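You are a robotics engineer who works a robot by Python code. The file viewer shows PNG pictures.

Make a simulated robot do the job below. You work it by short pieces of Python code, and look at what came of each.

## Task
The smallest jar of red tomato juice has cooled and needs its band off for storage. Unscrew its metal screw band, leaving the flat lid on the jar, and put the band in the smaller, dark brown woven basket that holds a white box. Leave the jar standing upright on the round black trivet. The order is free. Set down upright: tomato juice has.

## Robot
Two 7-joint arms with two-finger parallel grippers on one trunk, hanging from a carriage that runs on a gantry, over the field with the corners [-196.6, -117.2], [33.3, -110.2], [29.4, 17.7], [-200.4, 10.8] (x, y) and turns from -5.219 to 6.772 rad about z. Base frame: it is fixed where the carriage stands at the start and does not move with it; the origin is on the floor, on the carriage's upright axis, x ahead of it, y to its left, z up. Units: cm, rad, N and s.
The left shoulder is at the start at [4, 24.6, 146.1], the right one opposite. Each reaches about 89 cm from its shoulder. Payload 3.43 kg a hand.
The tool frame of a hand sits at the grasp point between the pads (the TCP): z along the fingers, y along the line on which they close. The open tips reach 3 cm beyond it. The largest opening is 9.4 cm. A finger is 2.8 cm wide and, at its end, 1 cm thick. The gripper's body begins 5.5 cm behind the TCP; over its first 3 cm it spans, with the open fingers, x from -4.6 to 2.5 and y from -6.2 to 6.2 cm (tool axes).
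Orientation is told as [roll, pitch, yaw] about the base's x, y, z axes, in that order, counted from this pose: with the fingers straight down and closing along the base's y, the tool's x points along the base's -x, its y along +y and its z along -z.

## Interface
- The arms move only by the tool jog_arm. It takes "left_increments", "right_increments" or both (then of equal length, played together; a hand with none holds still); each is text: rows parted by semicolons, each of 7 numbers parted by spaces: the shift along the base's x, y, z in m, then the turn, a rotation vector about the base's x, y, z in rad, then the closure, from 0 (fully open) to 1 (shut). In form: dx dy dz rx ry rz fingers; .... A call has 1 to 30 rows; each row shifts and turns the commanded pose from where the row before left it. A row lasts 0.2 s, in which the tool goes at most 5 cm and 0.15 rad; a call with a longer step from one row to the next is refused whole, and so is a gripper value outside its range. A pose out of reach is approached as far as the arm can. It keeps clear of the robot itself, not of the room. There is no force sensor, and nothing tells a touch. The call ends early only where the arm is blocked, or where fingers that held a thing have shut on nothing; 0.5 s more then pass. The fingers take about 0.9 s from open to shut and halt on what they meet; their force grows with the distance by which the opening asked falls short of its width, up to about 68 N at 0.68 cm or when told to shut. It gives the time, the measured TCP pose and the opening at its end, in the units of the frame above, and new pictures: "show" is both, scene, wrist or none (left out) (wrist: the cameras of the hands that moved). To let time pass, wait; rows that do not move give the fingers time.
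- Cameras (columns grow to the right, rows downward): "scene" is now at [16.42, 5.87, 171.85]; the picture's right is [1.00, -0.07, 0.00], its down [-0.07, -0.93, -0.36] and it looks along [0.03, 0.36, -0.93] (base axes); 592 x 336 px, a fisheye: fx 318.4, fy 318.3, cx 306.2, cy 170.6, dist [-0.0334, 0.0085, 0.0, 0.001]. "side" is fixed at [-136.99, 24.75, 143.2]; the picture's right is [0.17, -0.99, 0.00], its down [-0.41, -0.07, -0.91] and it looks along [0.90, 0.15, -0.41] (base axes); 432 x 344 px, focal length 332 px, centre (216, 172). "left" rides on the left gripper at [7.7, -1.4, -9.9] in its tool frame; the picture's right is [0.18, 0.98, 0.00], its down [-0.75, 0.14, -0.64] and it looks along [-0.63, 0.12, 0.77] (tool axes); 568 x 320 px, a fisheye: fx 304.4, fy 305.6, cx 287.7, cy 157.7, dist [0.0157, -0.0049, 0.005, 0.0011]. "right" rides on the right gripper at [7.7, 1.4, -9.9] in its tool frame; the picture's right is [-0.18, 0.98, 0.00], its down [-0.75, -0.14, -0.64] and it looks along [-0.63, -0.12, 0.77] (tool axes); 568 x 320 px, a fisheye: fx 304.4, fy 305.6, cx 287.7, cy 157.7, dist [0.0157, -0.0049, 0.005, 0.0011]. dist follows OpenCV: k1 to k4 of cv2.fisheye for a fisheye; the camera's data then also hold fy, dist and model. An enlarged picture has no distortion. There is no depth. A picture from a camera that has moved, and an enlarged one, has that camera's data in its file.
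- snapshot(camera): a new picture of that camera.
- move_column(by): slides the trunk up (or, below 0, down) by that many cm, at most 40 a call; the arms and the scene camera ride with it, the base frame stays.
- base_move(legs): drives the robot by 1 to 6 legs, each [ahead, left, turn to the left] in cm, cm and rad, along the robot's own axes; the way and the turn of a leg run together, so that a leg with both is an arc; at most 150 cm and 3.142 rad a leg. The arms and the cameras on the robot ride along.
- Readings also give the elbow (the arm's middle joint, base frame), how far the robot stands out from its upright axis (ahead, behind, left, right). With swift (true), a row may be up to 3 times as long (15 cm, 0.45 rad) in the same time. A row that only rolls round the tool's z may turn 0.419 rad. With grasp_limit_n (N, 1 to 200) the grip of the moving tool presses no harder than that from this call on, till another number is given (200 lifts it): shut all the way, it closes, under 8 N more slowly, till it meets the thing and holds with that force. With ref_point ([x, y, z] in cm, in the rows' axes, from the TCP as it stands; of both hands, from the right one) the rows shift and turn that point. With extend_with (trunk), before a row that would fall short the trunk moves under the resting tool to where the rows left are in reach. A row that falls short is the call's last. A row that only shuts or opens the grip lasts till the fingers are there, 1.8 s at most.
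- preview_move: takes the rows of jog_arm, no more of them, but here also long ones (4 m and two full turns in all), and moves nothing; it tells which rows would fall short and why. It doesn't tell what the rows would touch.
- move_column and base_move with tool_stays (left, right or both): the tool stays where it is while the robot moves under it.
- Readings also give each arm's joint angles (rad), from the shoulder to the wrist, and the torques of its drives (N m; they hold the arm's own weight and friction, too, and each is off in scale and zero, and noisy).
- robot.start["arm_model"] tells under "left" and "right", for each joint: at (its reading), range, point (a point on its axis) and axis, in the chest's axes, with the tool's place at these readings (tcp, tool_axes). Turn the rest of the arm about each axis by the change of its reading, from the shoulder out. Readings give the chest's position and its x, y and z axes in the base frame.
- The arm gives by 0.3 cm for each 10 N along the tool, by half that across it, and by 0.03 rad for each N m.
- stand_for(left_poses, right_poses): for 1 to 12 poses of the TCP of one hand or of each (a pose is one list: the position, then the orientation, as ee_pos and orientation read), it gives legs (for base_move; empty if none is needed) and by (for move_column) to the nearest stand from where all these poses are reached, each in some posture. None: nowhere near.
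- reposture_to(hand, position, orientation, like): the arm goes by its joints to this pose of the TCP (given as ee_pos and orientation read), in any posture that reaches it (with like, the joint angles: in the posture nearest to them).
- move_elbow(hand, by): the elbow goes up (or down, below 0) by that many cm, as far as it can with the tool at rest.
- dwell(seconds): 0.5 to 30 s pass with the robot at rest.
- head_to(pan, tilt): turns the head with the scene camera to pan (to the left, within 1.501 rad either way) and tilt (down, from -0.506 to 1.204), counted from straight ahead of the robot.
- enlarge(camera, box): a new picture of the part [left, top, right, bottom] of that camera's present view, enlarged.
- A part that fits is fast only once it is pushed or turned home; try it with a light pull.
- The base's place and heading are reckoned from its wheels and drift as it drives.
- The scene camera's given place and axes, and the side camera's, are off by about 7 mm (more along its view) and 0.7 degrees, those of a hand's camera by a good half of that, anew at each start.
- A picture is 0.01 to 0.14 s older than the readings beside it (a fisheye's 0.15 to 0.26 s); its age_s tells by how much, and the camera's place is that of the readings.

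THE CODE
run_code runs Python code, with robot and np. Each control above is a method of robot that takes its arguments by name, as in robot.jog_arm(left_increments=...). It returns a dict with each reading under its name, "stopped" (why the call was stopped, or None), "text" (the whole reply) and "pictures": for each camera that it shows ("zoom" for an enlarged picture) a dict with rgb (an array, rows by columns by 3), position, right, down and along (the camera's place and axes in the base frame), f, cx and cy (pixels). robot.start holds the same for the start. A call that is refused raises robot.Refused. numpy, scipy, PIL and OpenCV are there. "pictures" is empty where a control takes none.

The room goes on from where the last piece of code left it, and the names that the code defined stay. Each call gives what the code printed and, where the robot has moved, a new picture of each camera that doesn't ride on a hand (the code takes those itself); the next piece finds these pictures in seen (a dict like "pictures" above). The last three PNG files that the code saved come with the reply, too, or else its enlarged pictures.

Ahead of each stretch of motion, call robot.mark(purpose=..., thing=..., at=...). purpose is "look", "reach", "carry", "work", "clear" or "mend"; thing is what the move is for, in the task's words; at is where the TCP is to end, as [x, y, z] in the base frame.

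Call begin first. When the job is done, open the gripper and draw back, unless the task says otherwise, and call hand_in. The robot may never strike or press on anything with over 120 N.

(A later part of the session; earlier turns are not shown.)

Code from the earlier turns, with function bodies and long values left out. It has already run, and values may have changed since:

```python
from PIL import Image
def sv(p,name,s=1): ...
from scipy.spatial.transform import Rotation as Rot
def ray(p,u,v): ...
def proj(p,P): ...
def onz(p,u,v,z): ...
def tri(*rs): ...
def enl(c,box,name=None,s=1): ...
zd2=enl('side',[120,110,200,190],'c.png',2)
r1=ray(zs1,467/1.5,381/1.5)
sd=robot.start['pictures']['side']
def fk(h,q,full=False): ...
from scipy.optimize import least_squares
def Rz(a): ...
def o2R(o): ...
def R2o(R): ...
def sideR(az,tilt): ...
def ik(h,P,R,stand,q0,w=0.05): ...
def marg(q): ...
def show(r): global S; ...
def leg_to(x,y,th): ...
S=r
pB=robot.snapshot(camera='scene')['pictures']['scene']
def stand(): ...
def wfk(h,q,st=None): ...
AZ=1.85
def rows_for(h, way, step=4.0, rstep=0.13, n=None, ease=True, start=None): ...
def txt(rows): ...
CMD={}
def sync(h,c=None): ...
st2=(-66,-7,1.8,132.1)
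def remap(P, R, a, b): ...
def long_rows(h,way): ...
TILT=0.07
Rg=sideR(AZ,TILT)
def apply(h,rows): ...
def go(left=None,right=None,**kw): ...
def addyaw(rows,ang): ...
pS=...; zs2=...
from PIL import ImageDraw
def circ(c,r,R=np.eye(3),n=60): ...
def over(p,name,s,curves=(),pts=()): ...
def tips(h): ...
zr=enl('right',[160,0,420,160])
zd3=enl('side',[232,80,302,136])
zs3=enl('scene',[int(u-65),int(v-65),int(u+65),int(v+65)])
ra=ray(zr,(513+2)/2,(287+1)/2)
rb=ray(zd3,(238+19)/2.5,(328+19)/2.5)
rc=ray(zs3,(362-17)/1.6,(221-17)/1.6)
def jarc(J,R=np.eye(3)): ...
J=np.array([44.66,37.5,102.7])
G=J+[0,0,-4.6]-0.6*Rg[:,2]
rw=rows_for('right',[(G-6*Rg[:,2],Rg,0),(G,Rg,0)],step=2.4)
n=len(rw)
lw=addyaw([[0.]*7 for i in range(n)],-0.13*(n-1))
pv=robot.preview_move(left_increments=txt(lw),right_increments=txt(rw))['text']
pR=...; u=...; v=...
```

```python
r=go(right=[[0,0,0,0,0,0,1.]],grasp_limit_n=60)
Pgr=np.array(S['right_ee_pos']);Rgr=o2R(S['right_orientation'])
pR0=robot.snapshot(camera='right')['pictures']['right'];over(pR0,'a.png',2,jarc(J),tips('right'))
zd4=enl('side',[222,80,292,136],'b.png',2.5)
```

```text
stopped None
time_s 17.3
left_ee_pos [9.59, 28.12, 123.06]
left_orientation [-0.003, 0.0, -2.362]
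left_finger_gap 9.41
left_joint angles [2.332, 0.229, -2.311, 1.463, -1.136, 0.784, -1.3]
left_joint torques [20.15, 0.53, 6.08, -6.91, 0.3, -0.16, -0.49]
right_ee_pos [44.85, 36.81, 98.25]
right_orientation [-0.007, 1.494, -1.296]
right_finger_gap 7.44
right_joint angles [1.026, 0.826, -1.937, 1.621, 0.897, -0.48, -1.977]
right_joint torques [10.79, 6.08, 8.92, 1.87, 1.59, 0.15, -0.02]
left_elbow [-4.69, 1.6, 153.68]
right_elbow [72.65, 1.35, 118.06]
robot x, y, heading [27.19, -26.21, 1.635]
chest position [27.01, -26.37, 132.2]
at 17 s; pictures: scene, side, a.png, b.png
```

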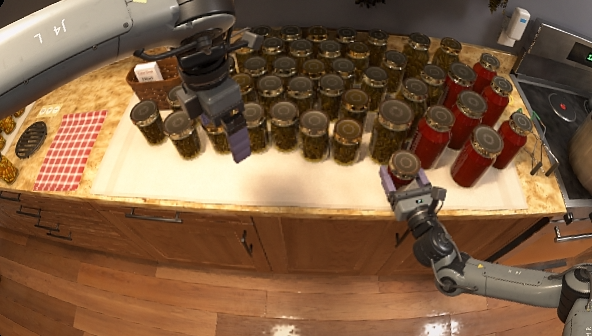

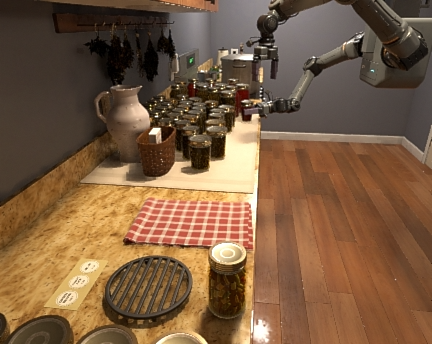

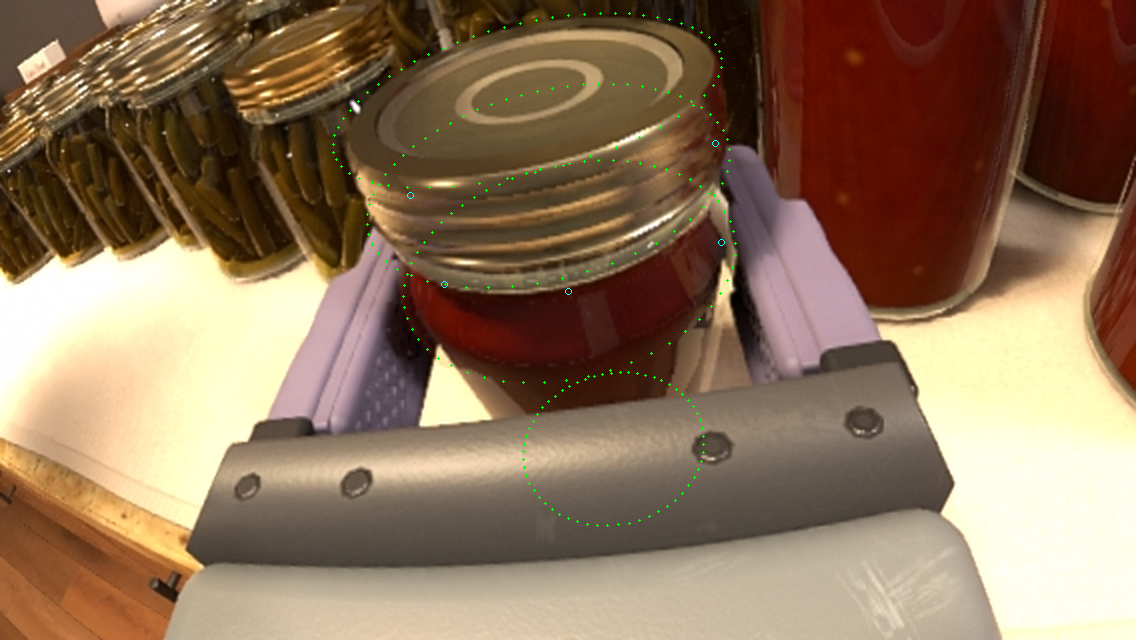

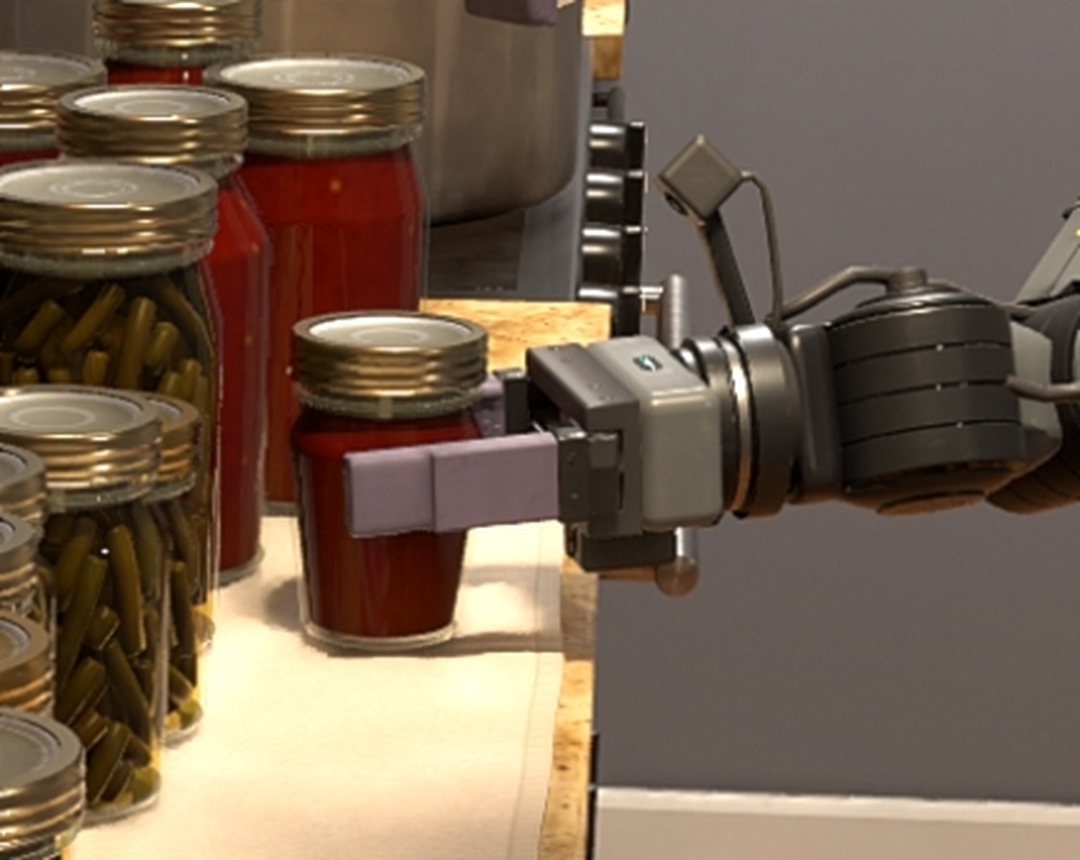

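```python
Pc,Rc=remap([-81,44,107.5],sideR(2.65,TILT),st2,stand());print(Pc)
P0=CMD['right'][0]
rw=rows_for('right',[(P0+[0,-0.5,2.5],Rg,1),(P0+[-2.5,-6,6.5],sideR(AZ+0.08,TILT),1),(Pc,Rc,1)],step=2.6,rstep=0.08);n=len(rw)
lw=addyaw([[0.]*7 for i in range(n)],-1.45)
pv=robot.preview_move(left_increments=txt(lw),right_increments=txt(rw))['text'];print(n,pv)
if 'every row is in reach' in pv:
    robot.mark(purpose='carry',thing='smallest jar of red tomato juice',at=[-87,47,100.5])
    r=go(lw,rw)
    pR=robot.snapshot(camera='right')['pictures']['right'];sv(pR,'a.png',2)
    u,v=proj(sd,Pc)[0]
    zd4=enl('side',[int(u-35),int(v-28),int(u+35),int(v+28)],'b.png',2.5)
    print(S['stands out'])
    for n_,(u,v) in dict(b1=(362,280),b2=(450,302),b3=(543,290),b4=(627,285)).items():print(n_,onz(pB,u/2.5,v/2.5,104))
```

```text
[ 20.591  26.401 107.6  ]
14 every row is in reach
stopped None
time_s 21.1
left_ee_pos [9.69, 28.01, 123.15]
left_orientation [-0.001, 0.0, 2.467]
left_finger_gap 9.41
left_joint angles [2.363, 0.211, -2.361, 1.478, -1.072, 0.817, -2.719]
left_joint torques [19.64, 1.14, 5.96, -7.29, 0.21, -0.16, -0.57]
right_ee_pos [20.46, 26.32, 107.72]
right_orientation [-0.006, 1.491, -0.66]
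right_finger_gap 7.44
right_joint angles [1.25, 0.648, -1.951, 1.908, 0.55, -0.354, -1.995]
right_joint torques [14.13, 0.02, 13.83, 4.18, 3.48, 1.18, 0.11]
left_elbow [-4.28, 1.08, 154.23]
right_elbow [67.51, 7.27, 121.88]
robot x, y, heading [27.19, -26.21, 1.635]
chest position [27.01, -26.4, 132.11]
[60.9, 9.4, 37.5, 50.3]
b1 [-20.93   48.171 104.   ]
b2 [ -8.917  45.02  104.   ]
b3 [  0.677  46.712 104.   ]
b4 [  8.987  47.579 104.   ]
at 21 s; pictures: scene, side, a.png, b.png
```

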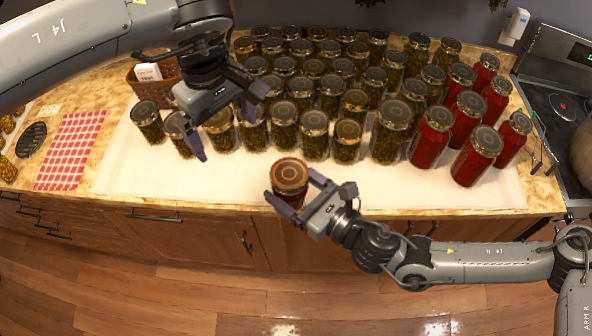

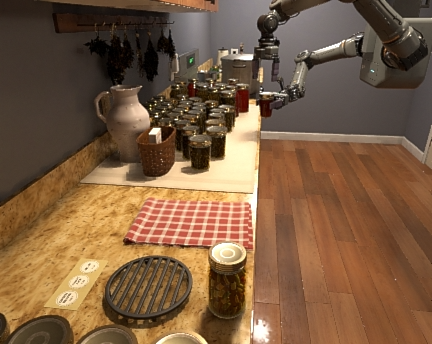

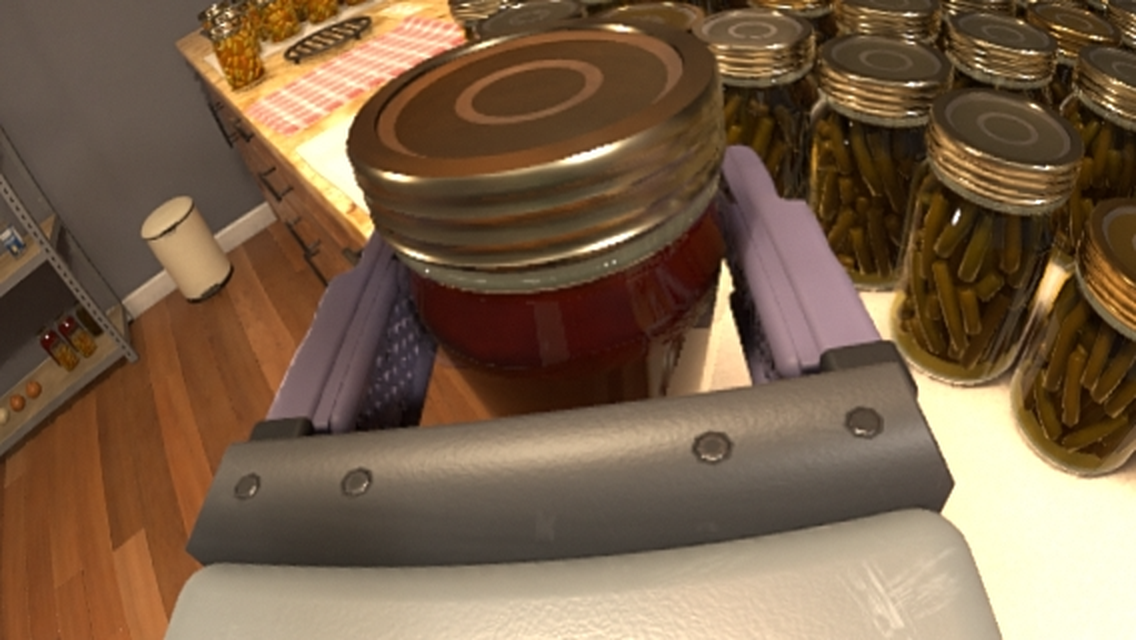

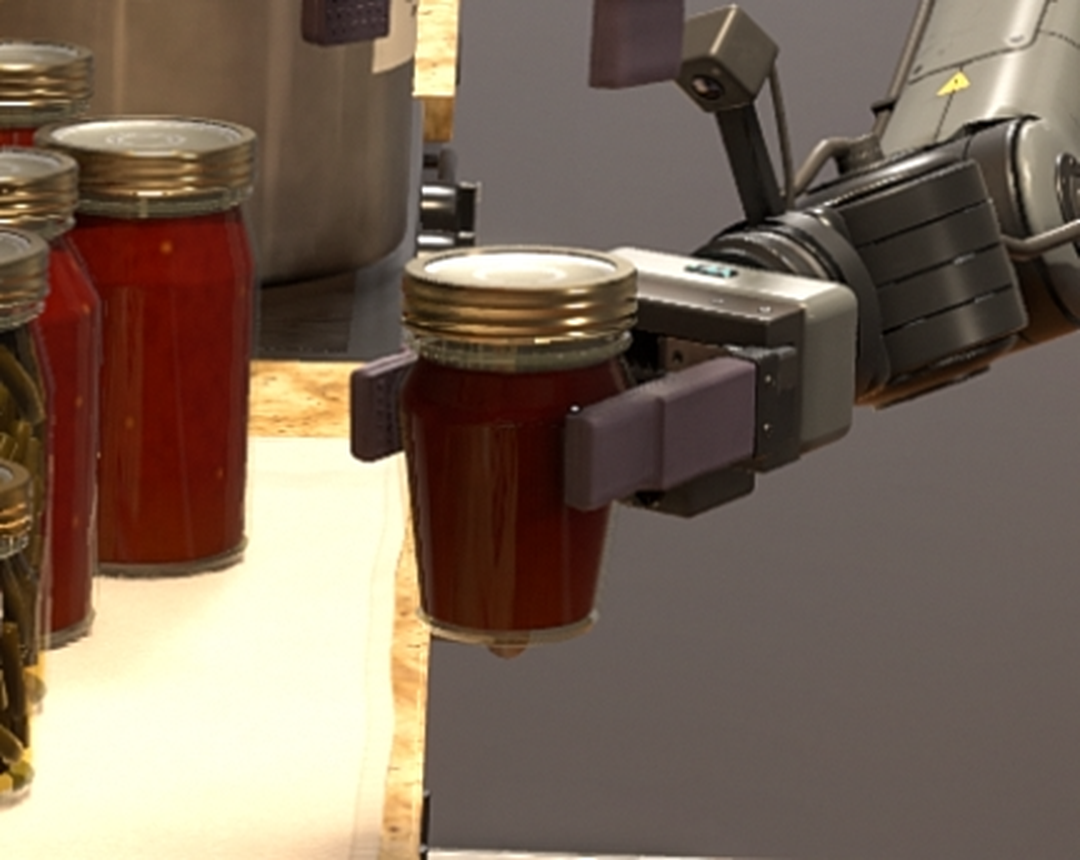

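```python
def legs_to(ws):
    x0,y0,t0=S['robot x, y, heading'];out=[]
    for x,y,th in ws:
        dt=th-t0;D=Rz(-t0-dt/2)@np.array([x-x0,y-y0,0]);k=1 if abs(dt)<1e-4 else (dt/2)/np.sin(dt/2)
        out.append([float(D[0]*k),float(D[1]*k),float(dt)]);x0,y0,t0=x,y,th
    return out
stA=stand()
lg=legs_to([(-15,-25,1.64),(-66,-7.5,1.8)]);print(lg)
r=robot.base_move(legs=lg);show(r)
for h in CMD:
    P,R=remap(CMD[h][0],CMD[h][1],stA,stand());CMD[h]=(P,R,CMD[h][2]);print(h,P,R2o(R))
pS2=robot.snapshot(camera='scene')['pictures']['scene']
u,v=proj(pS2,[-85,44,98])[0];zs5=enl('scene',[int(u-85),int(v-85),int(u+85),int(v+85)]);over(zs5,'a.png',1.7,[],np.r_[tips('right'),tips('left')])
zd5=enl('side',[60,130,320,338]);over(zd5,'b.png',2.5,[],np.r_[tips('right'),tips('left')])
pL=robot.snapshot(camera='left')['pictures']['left'];over(pL,'c.png',2,[],np.r_[tips('right'),tips('left')])
```

```text
[[4.019454818435094, 42.01556728574083, 0.004999999999999893], [24.91332232695224, 47.88304972293805, 0.16000000000000014]]
stopped None
time_s 26.6
left_ee_pos [-91.31, 43.46, 123.05]
left_orientation [0.001, -0.001, 2.625]
left_finger_gap 9.41
left_joint angles [2.363, 0.211, -2.361, 1.478, -1.072, 0.817, -2.719]
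left_joint torques [20.67, 0.4, 6.15, -7.13, 0.22, -0.1, -0.51]
right_ee_pos [-80.51, 43.39, 107.89]
right_orientation [0.02, 1.498, -0.474]
right_finger_gap 7.44
right_joint angles [1.244, 0.648, -1.951, 1.906, 0.562, -0.349, -2.004]
right_joint torques [13.86, 0.3, 13.87, 4.66, 3.62, 1.03, 0.01]
left_elbow [-101.13, 14.57, 154.57]
right_elbow [-30.79, 32.47, 121.71]
robot x, y, heading [-65.75, -7.45, 1.792]
chest position [-65.8, -7.59, 132.0]
left [-91.394  43.636 122.95 ] [ 0.001 -0.001  2.624]
right [-80.396  43.558 107.49 ] [-0.     1.501 -0.5  ]
at 27 s; pictures: scene, side, a.png, b.png, c.png
```

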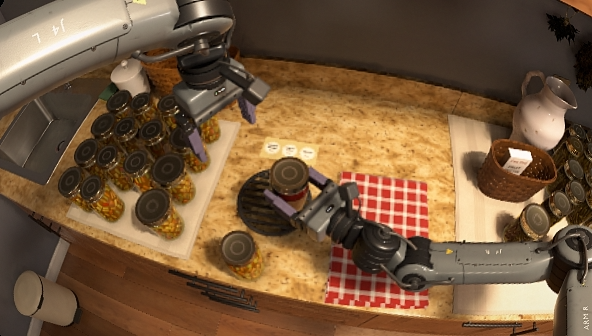

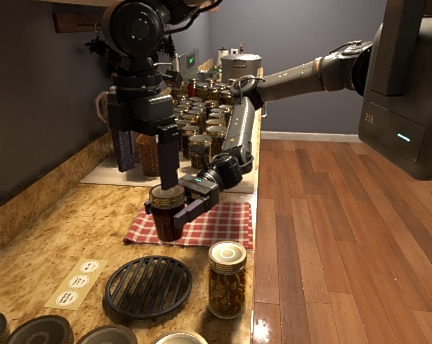

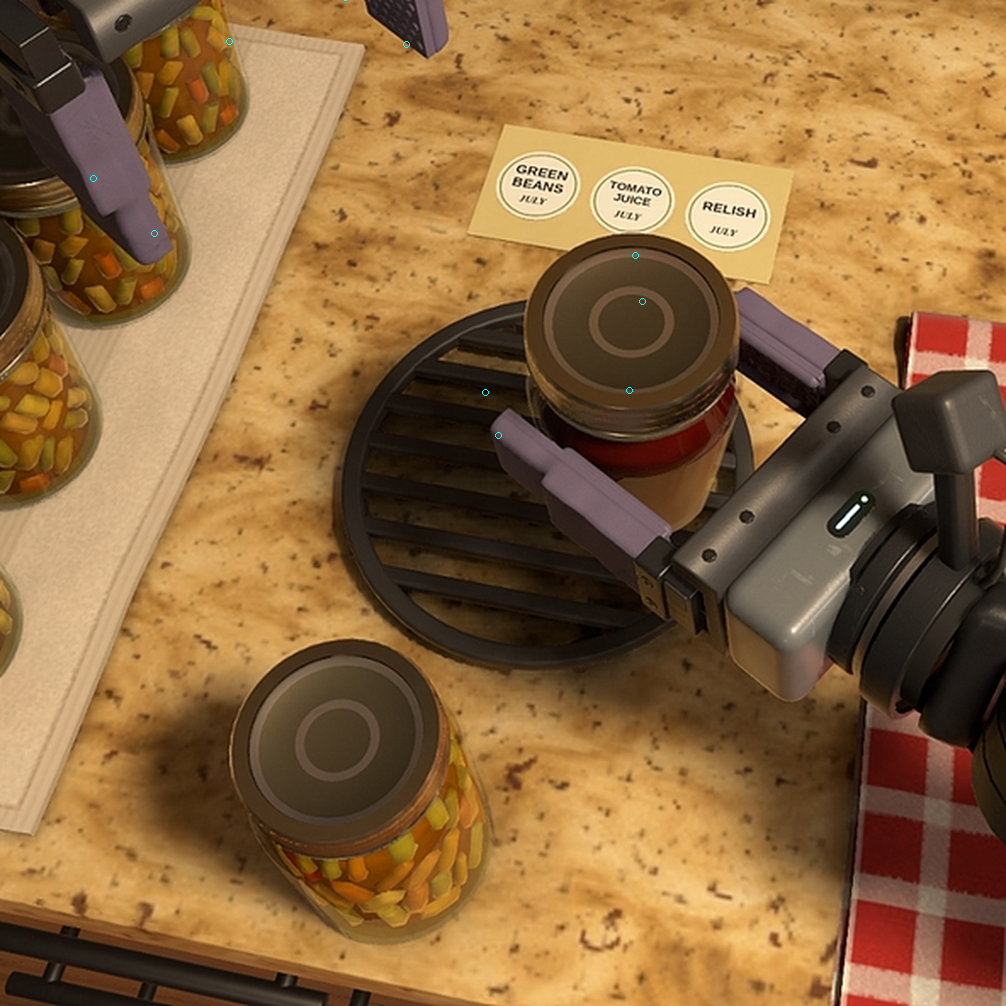

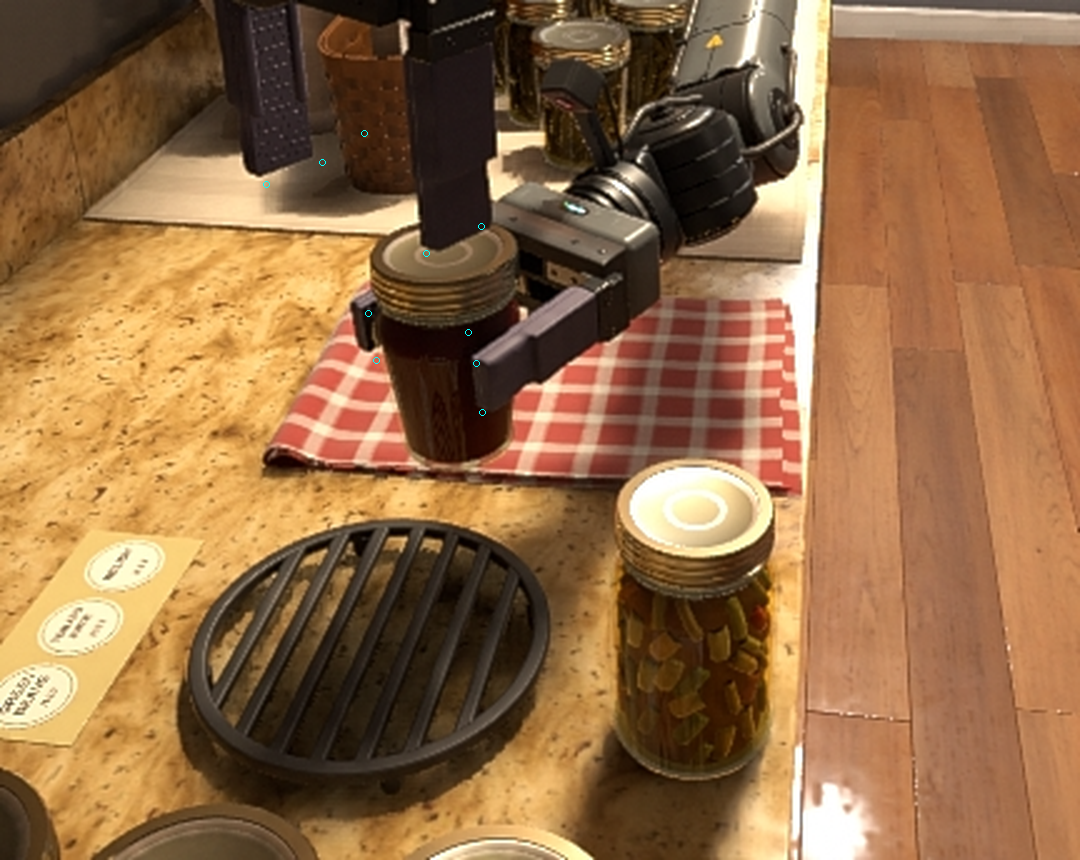

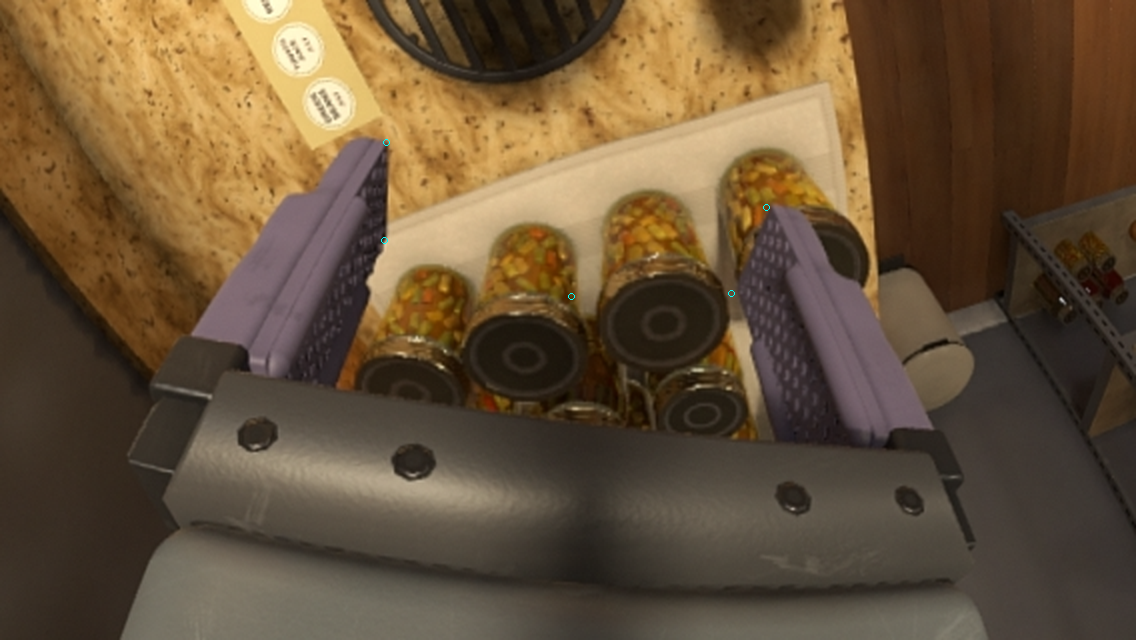

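```python
zd6=enl('side',[105,150,235,254]);over(zd6,'a.png',2.5,[],np.r_[tips('right'),tips('left')])
zd7=enl('side',[90,240,210,336]);over(zd7,'b.png',2.5)
zs6=enl('scene',[180,95,330,245]);over(zs6,'c.png',1.8,[],np.r_[tips('right'),tips('left')])
print(proj(zd6,np.r_[tips('right'),tips('left')])*2.5);print(proj(zs6,np.r_[tips('right'),tips('left')])*1.8)
```

```text
[[591.367 659.633]
 [579.329 562.275]
 [377.536 555.162]
 [362.12  461.795]
 [561.774 500.04 ]
 [158.859 203.901]
 [270.201 160.341]
 [477.512 341.188]
 [588.358 287.808]
 [353.558 102.365]]
[[631.323 692.758]
 [615.    640.453]
 [806.066 529.055]
 [797.118 473.205]
 [790.273 637.483]
 [444.331 160.262]
 [518.853 217.091]
 [138.258 380.569]
 [212.127 446.566]
 [303.856 213.005]]
at 27 s; pictures: a.png, b.png, c.png
```

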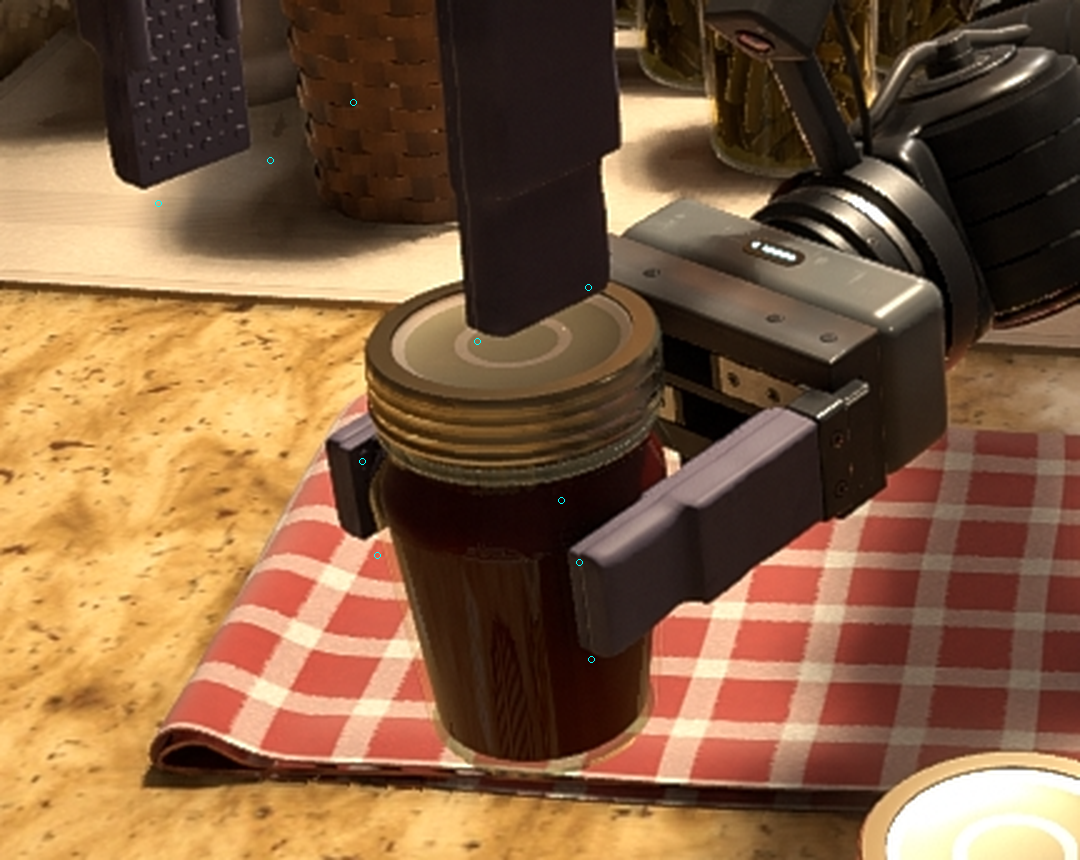

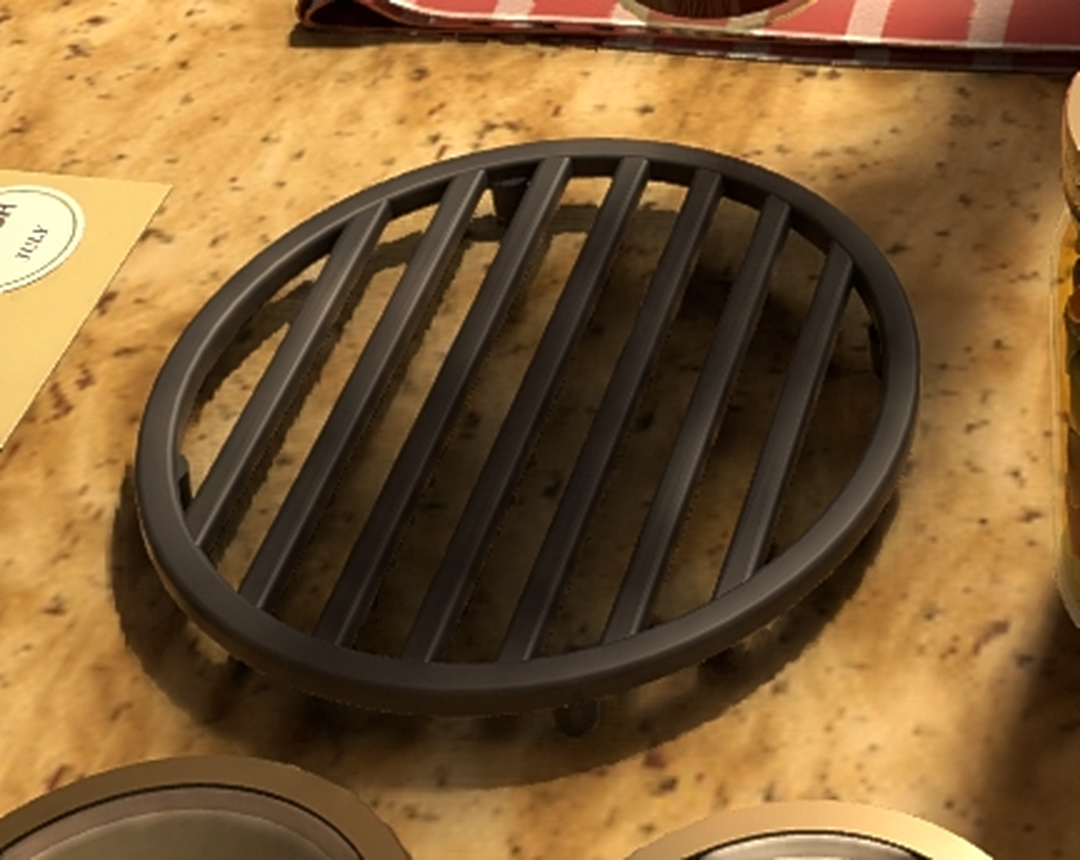

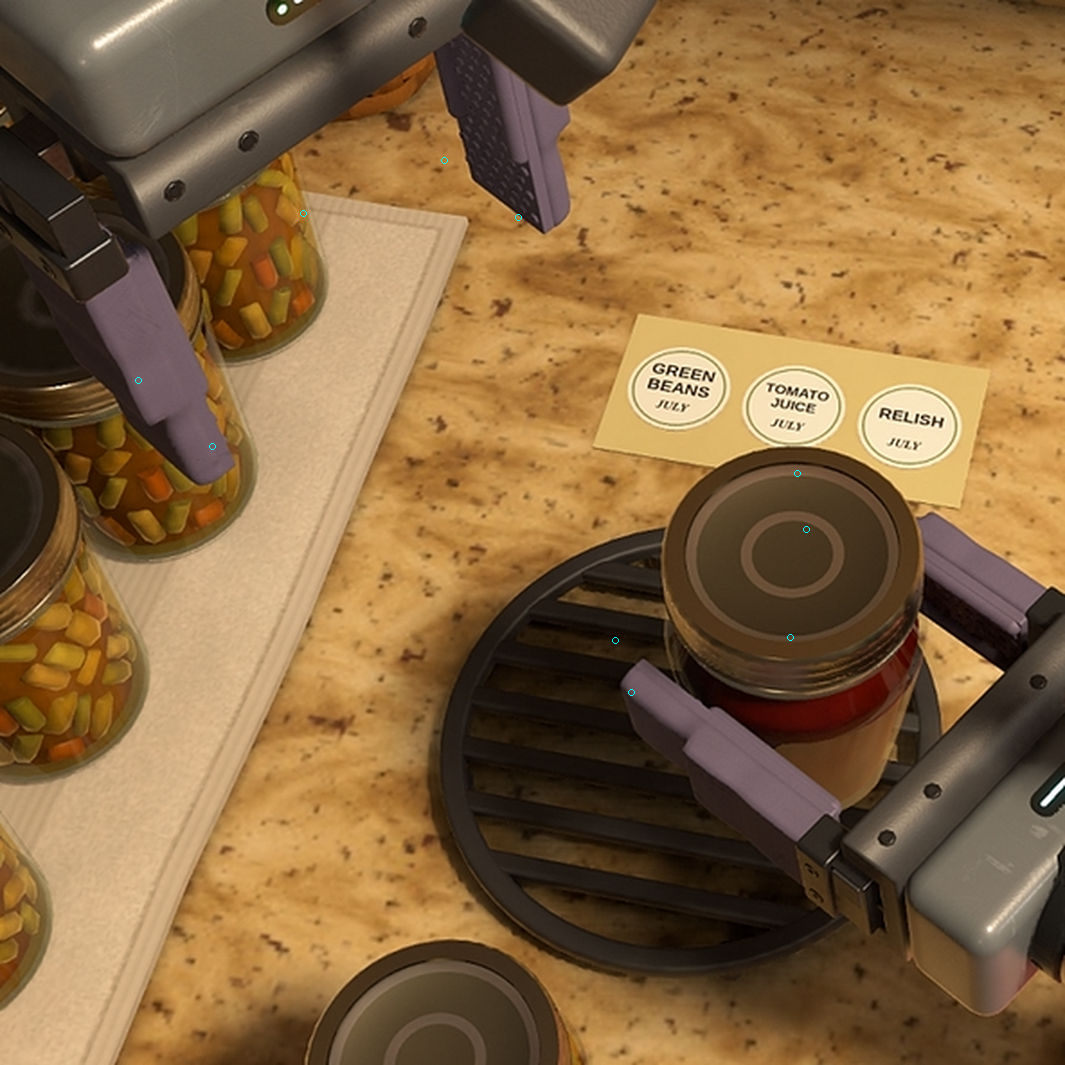

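```python
def corr(p,x):
    A=np.stack([p['right'],p['down'],p['along']],1);q=dict(p)
    q['position']=p['position']+A@x[:3];B=A@Rot.from_rotvec(x[3:6]).as_matrix()
    q['right'],q['down'],q['along']=B.T;return q
TP=np.r_[tips('right'),tips('left')]
known=[('d',zd6,2.5,TP[0],(582,649)),('d',zd6,2.5,TP[1],(568,550)),('d',zd6,2.5,TP[2],(362,540)),('d',zd6,2.5,TP[3],(347,448)),
('d',zd6,2.5,TP[5],(143,189)),('d',zd6,2.5,TP[6],(251,147)),('d',zd6,2.5,TP[7],(468,328)),
('s',zs6,1.8,TP[1],(641,658)),('s',zs6,1.8,TP[5],(471,177)),('s',zs6,1.8,TP[6],(544,234)),('s',zs6,1.8,TP[8],(236,465))]
Pp=np.array([48.94,23.36,100.61]);Rp=o2R([0.005,1.492,-1.286])
known+=[('s',zs3,1.6,Pp+Rp@[1.4,4.68,3],(629,487)),('s',zs3,1.6,Pp+Rp@[-1.4,4.68,3],(600,528)),('s',zs3,1.6,Pp+Rp@[1.4,-4.68,3],(361,545))]
pairs=[((zd6,2.5,(513,342)),(zs6,1.8,(793,554))), # jar top
((zd7,2.5,(173,186)),(zs6,1.8,(961,507))), # label corner
((zd5,2.5,(68,745)),(zs6,1.8,(593,447))),
((zd5,2.5,(92,531)),(zs6,1.8,(990,370))),
((zd5,2.5,(694,510)),(zs5,1.7,(337,741)))]
rimd=[(137,470),(160,370),(250,265),(400,177),(600,138),(750,163),(870,245),(920,370)]
rims=[(441,760),(462,668),(540,577),(640,531),(470,860),(560,941),(937,710),(926,665)]
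def res(x):
    c={'d':x[:6],'s':x[6:12]};out=[]
    for k,p,s,P,uv in known:
        o,d=ray(corr(p,c[k]),uv[0]/s,uv[1]/s);out+=list(np.cross(P-o,d)/0.08)
    for a,b in pairs:
        _,e=tri(ray(corr(a[0],c['d']),*(np.array(a[2])/a[1])),ray(corr(b[0],c['s']),*(np.array(b[2])/b[1])));out.append(e[0]/0.04)
    for k,p,s,pts in(('d',zd7,2.5,rimd),('s',zs6,1.8,rims)):
        for u,v in pts:
            P=onz(corr(p,c[k]),u/s,v/s,x[14]);out.append((np.hypot(P[0]-x[12],P[1]-x[13])-x[15])/0.12)
    out+=list(x[:3]/1.2)+list(x[3:6]/0.014)+list(x[6:9]/0.7)+list(x[9:12]/0.012)
    return out
s=least_squares(res,np.r_[np.zeros(12),-87,47,93.5,8.5]);X=s.x;print(X,np.abs(s.fun).max(),s.cost)
CD,CS=X[:6],X[6:12]
for a,b in pairs:print(tri(ray(corr(a[0],CD),*(np.array(a[2])/a[1])),ray(corr(b[0],CS),*(np.array(b[2])/b[1]))))
for z in (93,93.5,94):
    print(z,'mid bar',onz(corr(zd7,CD),633/2.5,160/2.5,z),onz(corr(zd7,CD),415/2.5,655/2.5,z),onz(corr(zs6,CS),480/1.8,695/1.8,z),'foot',onz(corr(zd7,CD),577/2.5,720/2.5,z-2))
print('basket');
zs7=enl('scene',[460,115,570,225],'a.png',1.8)
```

```text
[  0.15    0.155   0.365  -0.003   0.001   0.001  -0.554  -0.508  -0.106  -0.001  -0.001  -0.002 -86.45   47.193  93.16    8.85 ] 1.7511927992159837 12.135292664091471
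(array([-80.988,  43.926, 112.163]), [np.float64(0.005364609153973916), np.float64(0.005364609153961306)])
(array([-79.275,  59.948,  91.381]), [np.float64(0.024501724033955598), np.float64(0.024501724033936956)])
(array([-94.195,  59.531,  91.438]), [np.float64(0.06469865606646409), np.float64(0.06469865606645246)])
(array([-79.524,  66.801,  91.359]), [np.float64(0.027222302268130515), np.float64(0.02722230226814535)])
(array([-87.976,  30.743, 104.119]), [np.float64(0.022521520271233157), np.float64(0.0225215202712471)])
93 mid bar [-78.179  47.554  93.   ] [-94.237  47.022  93.   ] [-94.338  47.054  93.   ] foot [-93.602  43.864  91.   ]
93.5 mid bar [-78.765  47.324  93.5  ] [-94.663  46.797  93.5  ] [-94.167  46.817  93.5  ] foot [-94.017  43.678  91.5  ]
94 mid bar [-79.352  47.095  94.   ] [-95.088  46.573  94.   ] [-93.995  46.58   94.   ] foot [-94.433  43.493  92.   ]
basket
at 27 s; pictures: a.png
```

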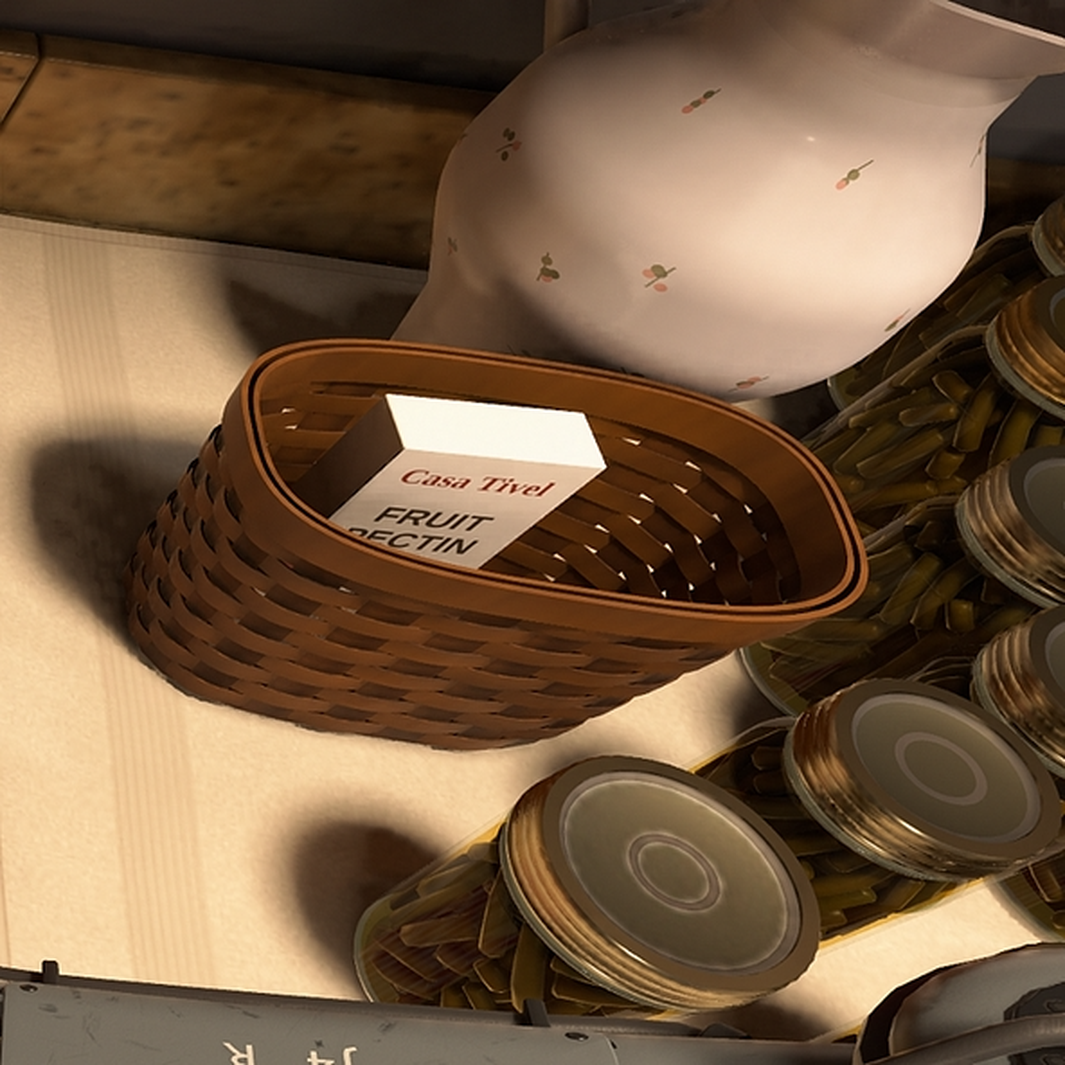

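```python
Jt=np.array([-80.988,43.926,112.163])
Pr=np.array(S['right_ee_pos']);Rr=o2R(S['right_orientation']);Jin=Rr.T@(Jt-Pr);print('jar top in tool',Jin)
u,v=proj(corr(sd,CD),Jt-[0,0,5.5])[0]
zd8=corr(enl('side',[int(u-45),int(v-36),int(u+45),int(v+36)]),CD)
over(zd8,'a.png',2.5,[circ(Jt,3.4),circ(Jt-[0,0,1.7],3.45),circ(Jt-[0,0,10.9],2.85)])
bd=corr(zd2,CD);bs=corr(zs7,CS)
BOX=[]
for a,b in [((335,210),(386,394)),((398,209),(403,449)),((436,156),(606,468)),((377,155),(583,413))]:
    p,e=tri(ray(bd,a[0]/2,a[1]/2),ray(bs,b[0]/1.8,b[1]/1.8));print('box',p,e);BOX.append(p)
rim_s=[(240,400),(262,355),(330,338),(450,346),(600,366),(720,398),(810,450),(855,520),(867,570),(845,605),(750,621),(600,605),(450,582),(330,540),(265,485)]
cv=[np.array([onz(bs,u/1.8,v/1.8,z) for u,v in rim_s]) for z in (104.5,)]
print(cv[0]);over(bd,'b.png',2,[],cv[0])
```

```text
jar top in tool [4.31  0.252 0.363]
box [-32.136  65.847 107.017] [np.float64(0.05026934508859377), np.float64(0.05026934508858542)]
box [-32.037  63.187 107.143] [np.float64(0.09190864557093541), np.float64(0.09190864557091197)]
box [-24.87   63.951 107.148] [np.float64(0.09561042223207535), np.float64(0.09561042223206406)]
box [-25.109  66.492 107.14 ] [np.float64(0.08831814619249215), np.float64(0.0883181461924626)]
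[[-35.994  66.562 104.5  ]
 [-34.833  69.173 104.5  ]
 [-32.007  70.731 104.5  ]
 [-27.309  71.383 104.5  ]
 [-21.599  71.638 104.5  ]
 [-17.316  70.963 104.5  ]
 [-14.582  68.979 104.5  ]
 [-13.896  65.781 104.5  ]
 [-14.162  63.428 104.5  ]
 [-15.436  61.579 104.5  ]
 [-19.047  60.051 104.5  ]
 [-24.251  59.552 104.5  ]
 [-29.457  59.372 104.5  ]
 [-33.523  60.339 104.5  ]
 [-35.577  62.449 104.5  ]]
at 27 s; pictures: a.png, b.png
```

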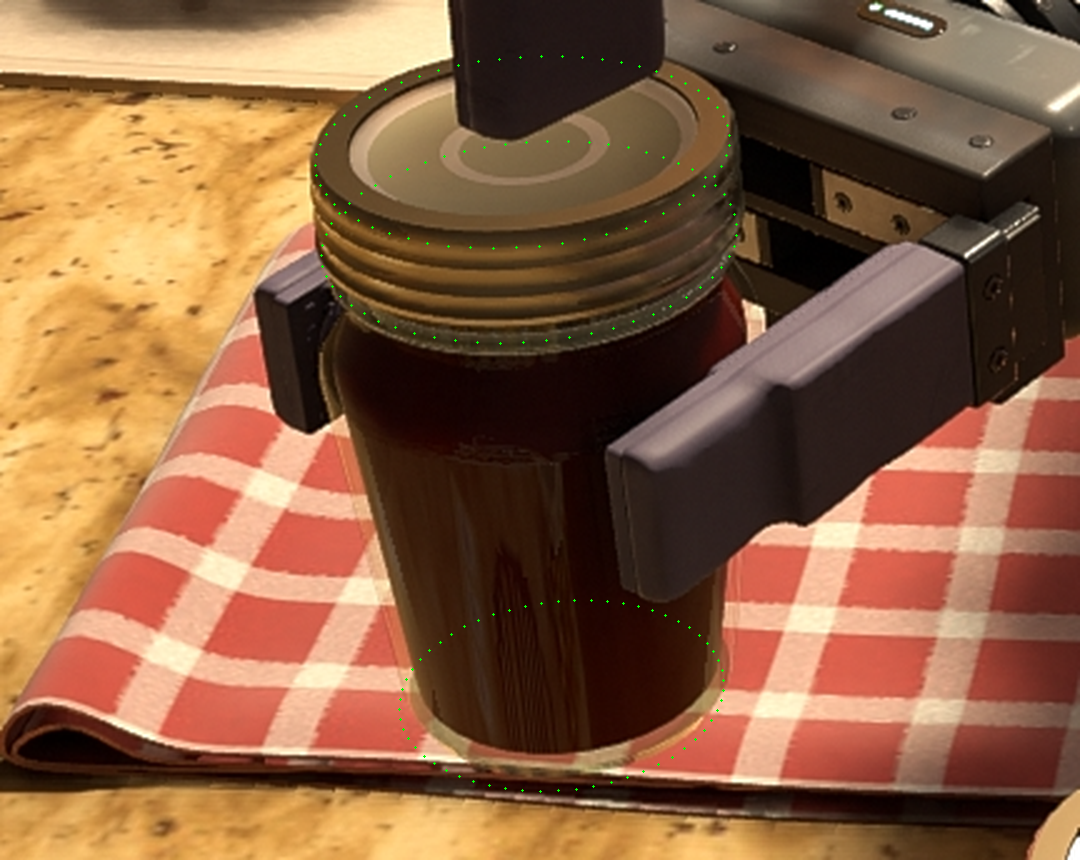

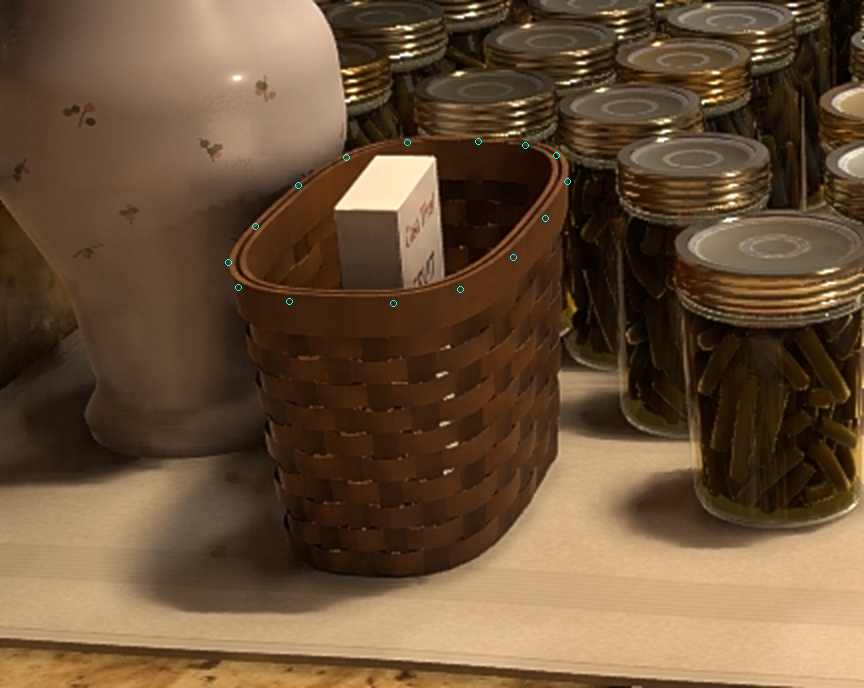

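```python
TV=np.array([-86.45,47.2,93.5])
sync('left');CMD['right']=(np.array(S['right_ee_pos']),CMD['right'][1],1.)
Rpl=sideR(2.66,TILT)@Rz(-0.018)
Ppl=TV+[0,0,6.6]-0.6*np.array([np.cos(2.66),np.sin(2.66),0])
rw=rows_for('right',[(Ppl+[0.6,-0.4,3.6],Rpl,1),(Ppl+[0,0,1.0],Rpl,1)],step=1.8)
rw+=[[0,0,-0.005,0,0,0,1],[0,0,-0.003,0,0,0,1],[0,0,-0.002,0,0,0,1]];n=len(rw)
Rl=o2R([0,0,S['left_orientation'][2]-0.1])
lw=rows_for('left',[([TV[0],TV[1],112],Rl,0)],n=n)
print(CMD['left'][0][2]+100*np.cumsum(np.array(lw)[:,2])-3-(CMD['right'][0][2]+100*np.cumsum(np.array(rw)[:,2])+4.5))
pv=robot.preview_move(left_increments=txt(lw),right_increments=txt(rw))['text'];print(n,pv)
if 'every row is in reach' in pv:
    robot.mark(purpose='carry',thing='smallest jar of red tomato juice',at=Ppl.tolist())
    r=go(lw,rw)
    Pr=np.array(S['right_ee_pos']);Rr=o2R(S['right_orientation']);Jt=Pr+Rr@Jin;print(Jt)
    u,v=proj(corr(sd,CD),Jt-[0,0,5.5])[0]
    zd9=corr(enl('side',[int(u-50),int(v-40),int(u+50),int(v+40)]),CD);over(zd9,'a.png',2.5,[],[Jt,TV])
    u,v=proj(corr(pS2,CS),Jt-[0,0,3])[0]
    zs9=corr(enl('scene',[int(u-50),int(v-50),int(u+50),int(v+50)]),CS);over(zs9,'b.png',1.6,[],np.r_[[Jt],tips('left')])
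    zl=enl('left',[160,0,420,160]);over(zl,'c.png',1.8,[circ(Jt+[0,0,.2],3.35)],np.r_[[Jt],tips('left')])
```

```text
[7.34  6.885 6.63  6.524 6.519 6.834 6.469 5.742 4.814 4.4  ]
10 every row is in reach
stopped None
time_s 29.1
left_ee_pos [-86.64, 47.25, 112.02]
left_orientation [-0.006, -0.001, 2.524]
left_finger_gap 9.41
left_joint angles [2.121, 0.077, -2.365, 1.354, -0.939, 0.682, -2.702]
left_joint torques [23.59, 2.37, 6.18, -6.6, 0.32, -0.27, -0.48]
right_ee_pos [-85.98, 46.94, 99.97]
right_orientation [0.296, 1.5, -0.179]
right_finger_gap 7.44
right_joint angles [1.112, 0.414, -1.932, 1.503, 0.585, -0.194, -1.967]
right_joint torques [15.31, -1.04, 13.25, 3.88, 3.64, 0.93, 0.05]
left_elbow [-97.61, 20.17, 148.03]
right_elbow [-38.19, 31.73, 117.05]
robot x, y, heading [-65.79, -7.45, 1.792]
chest position [-65.83, -7.58, 132.0]
[-86.487  47.384 104.25 ]
at 29 s; pictures: scene, side, a.png, b.png, c.png
```

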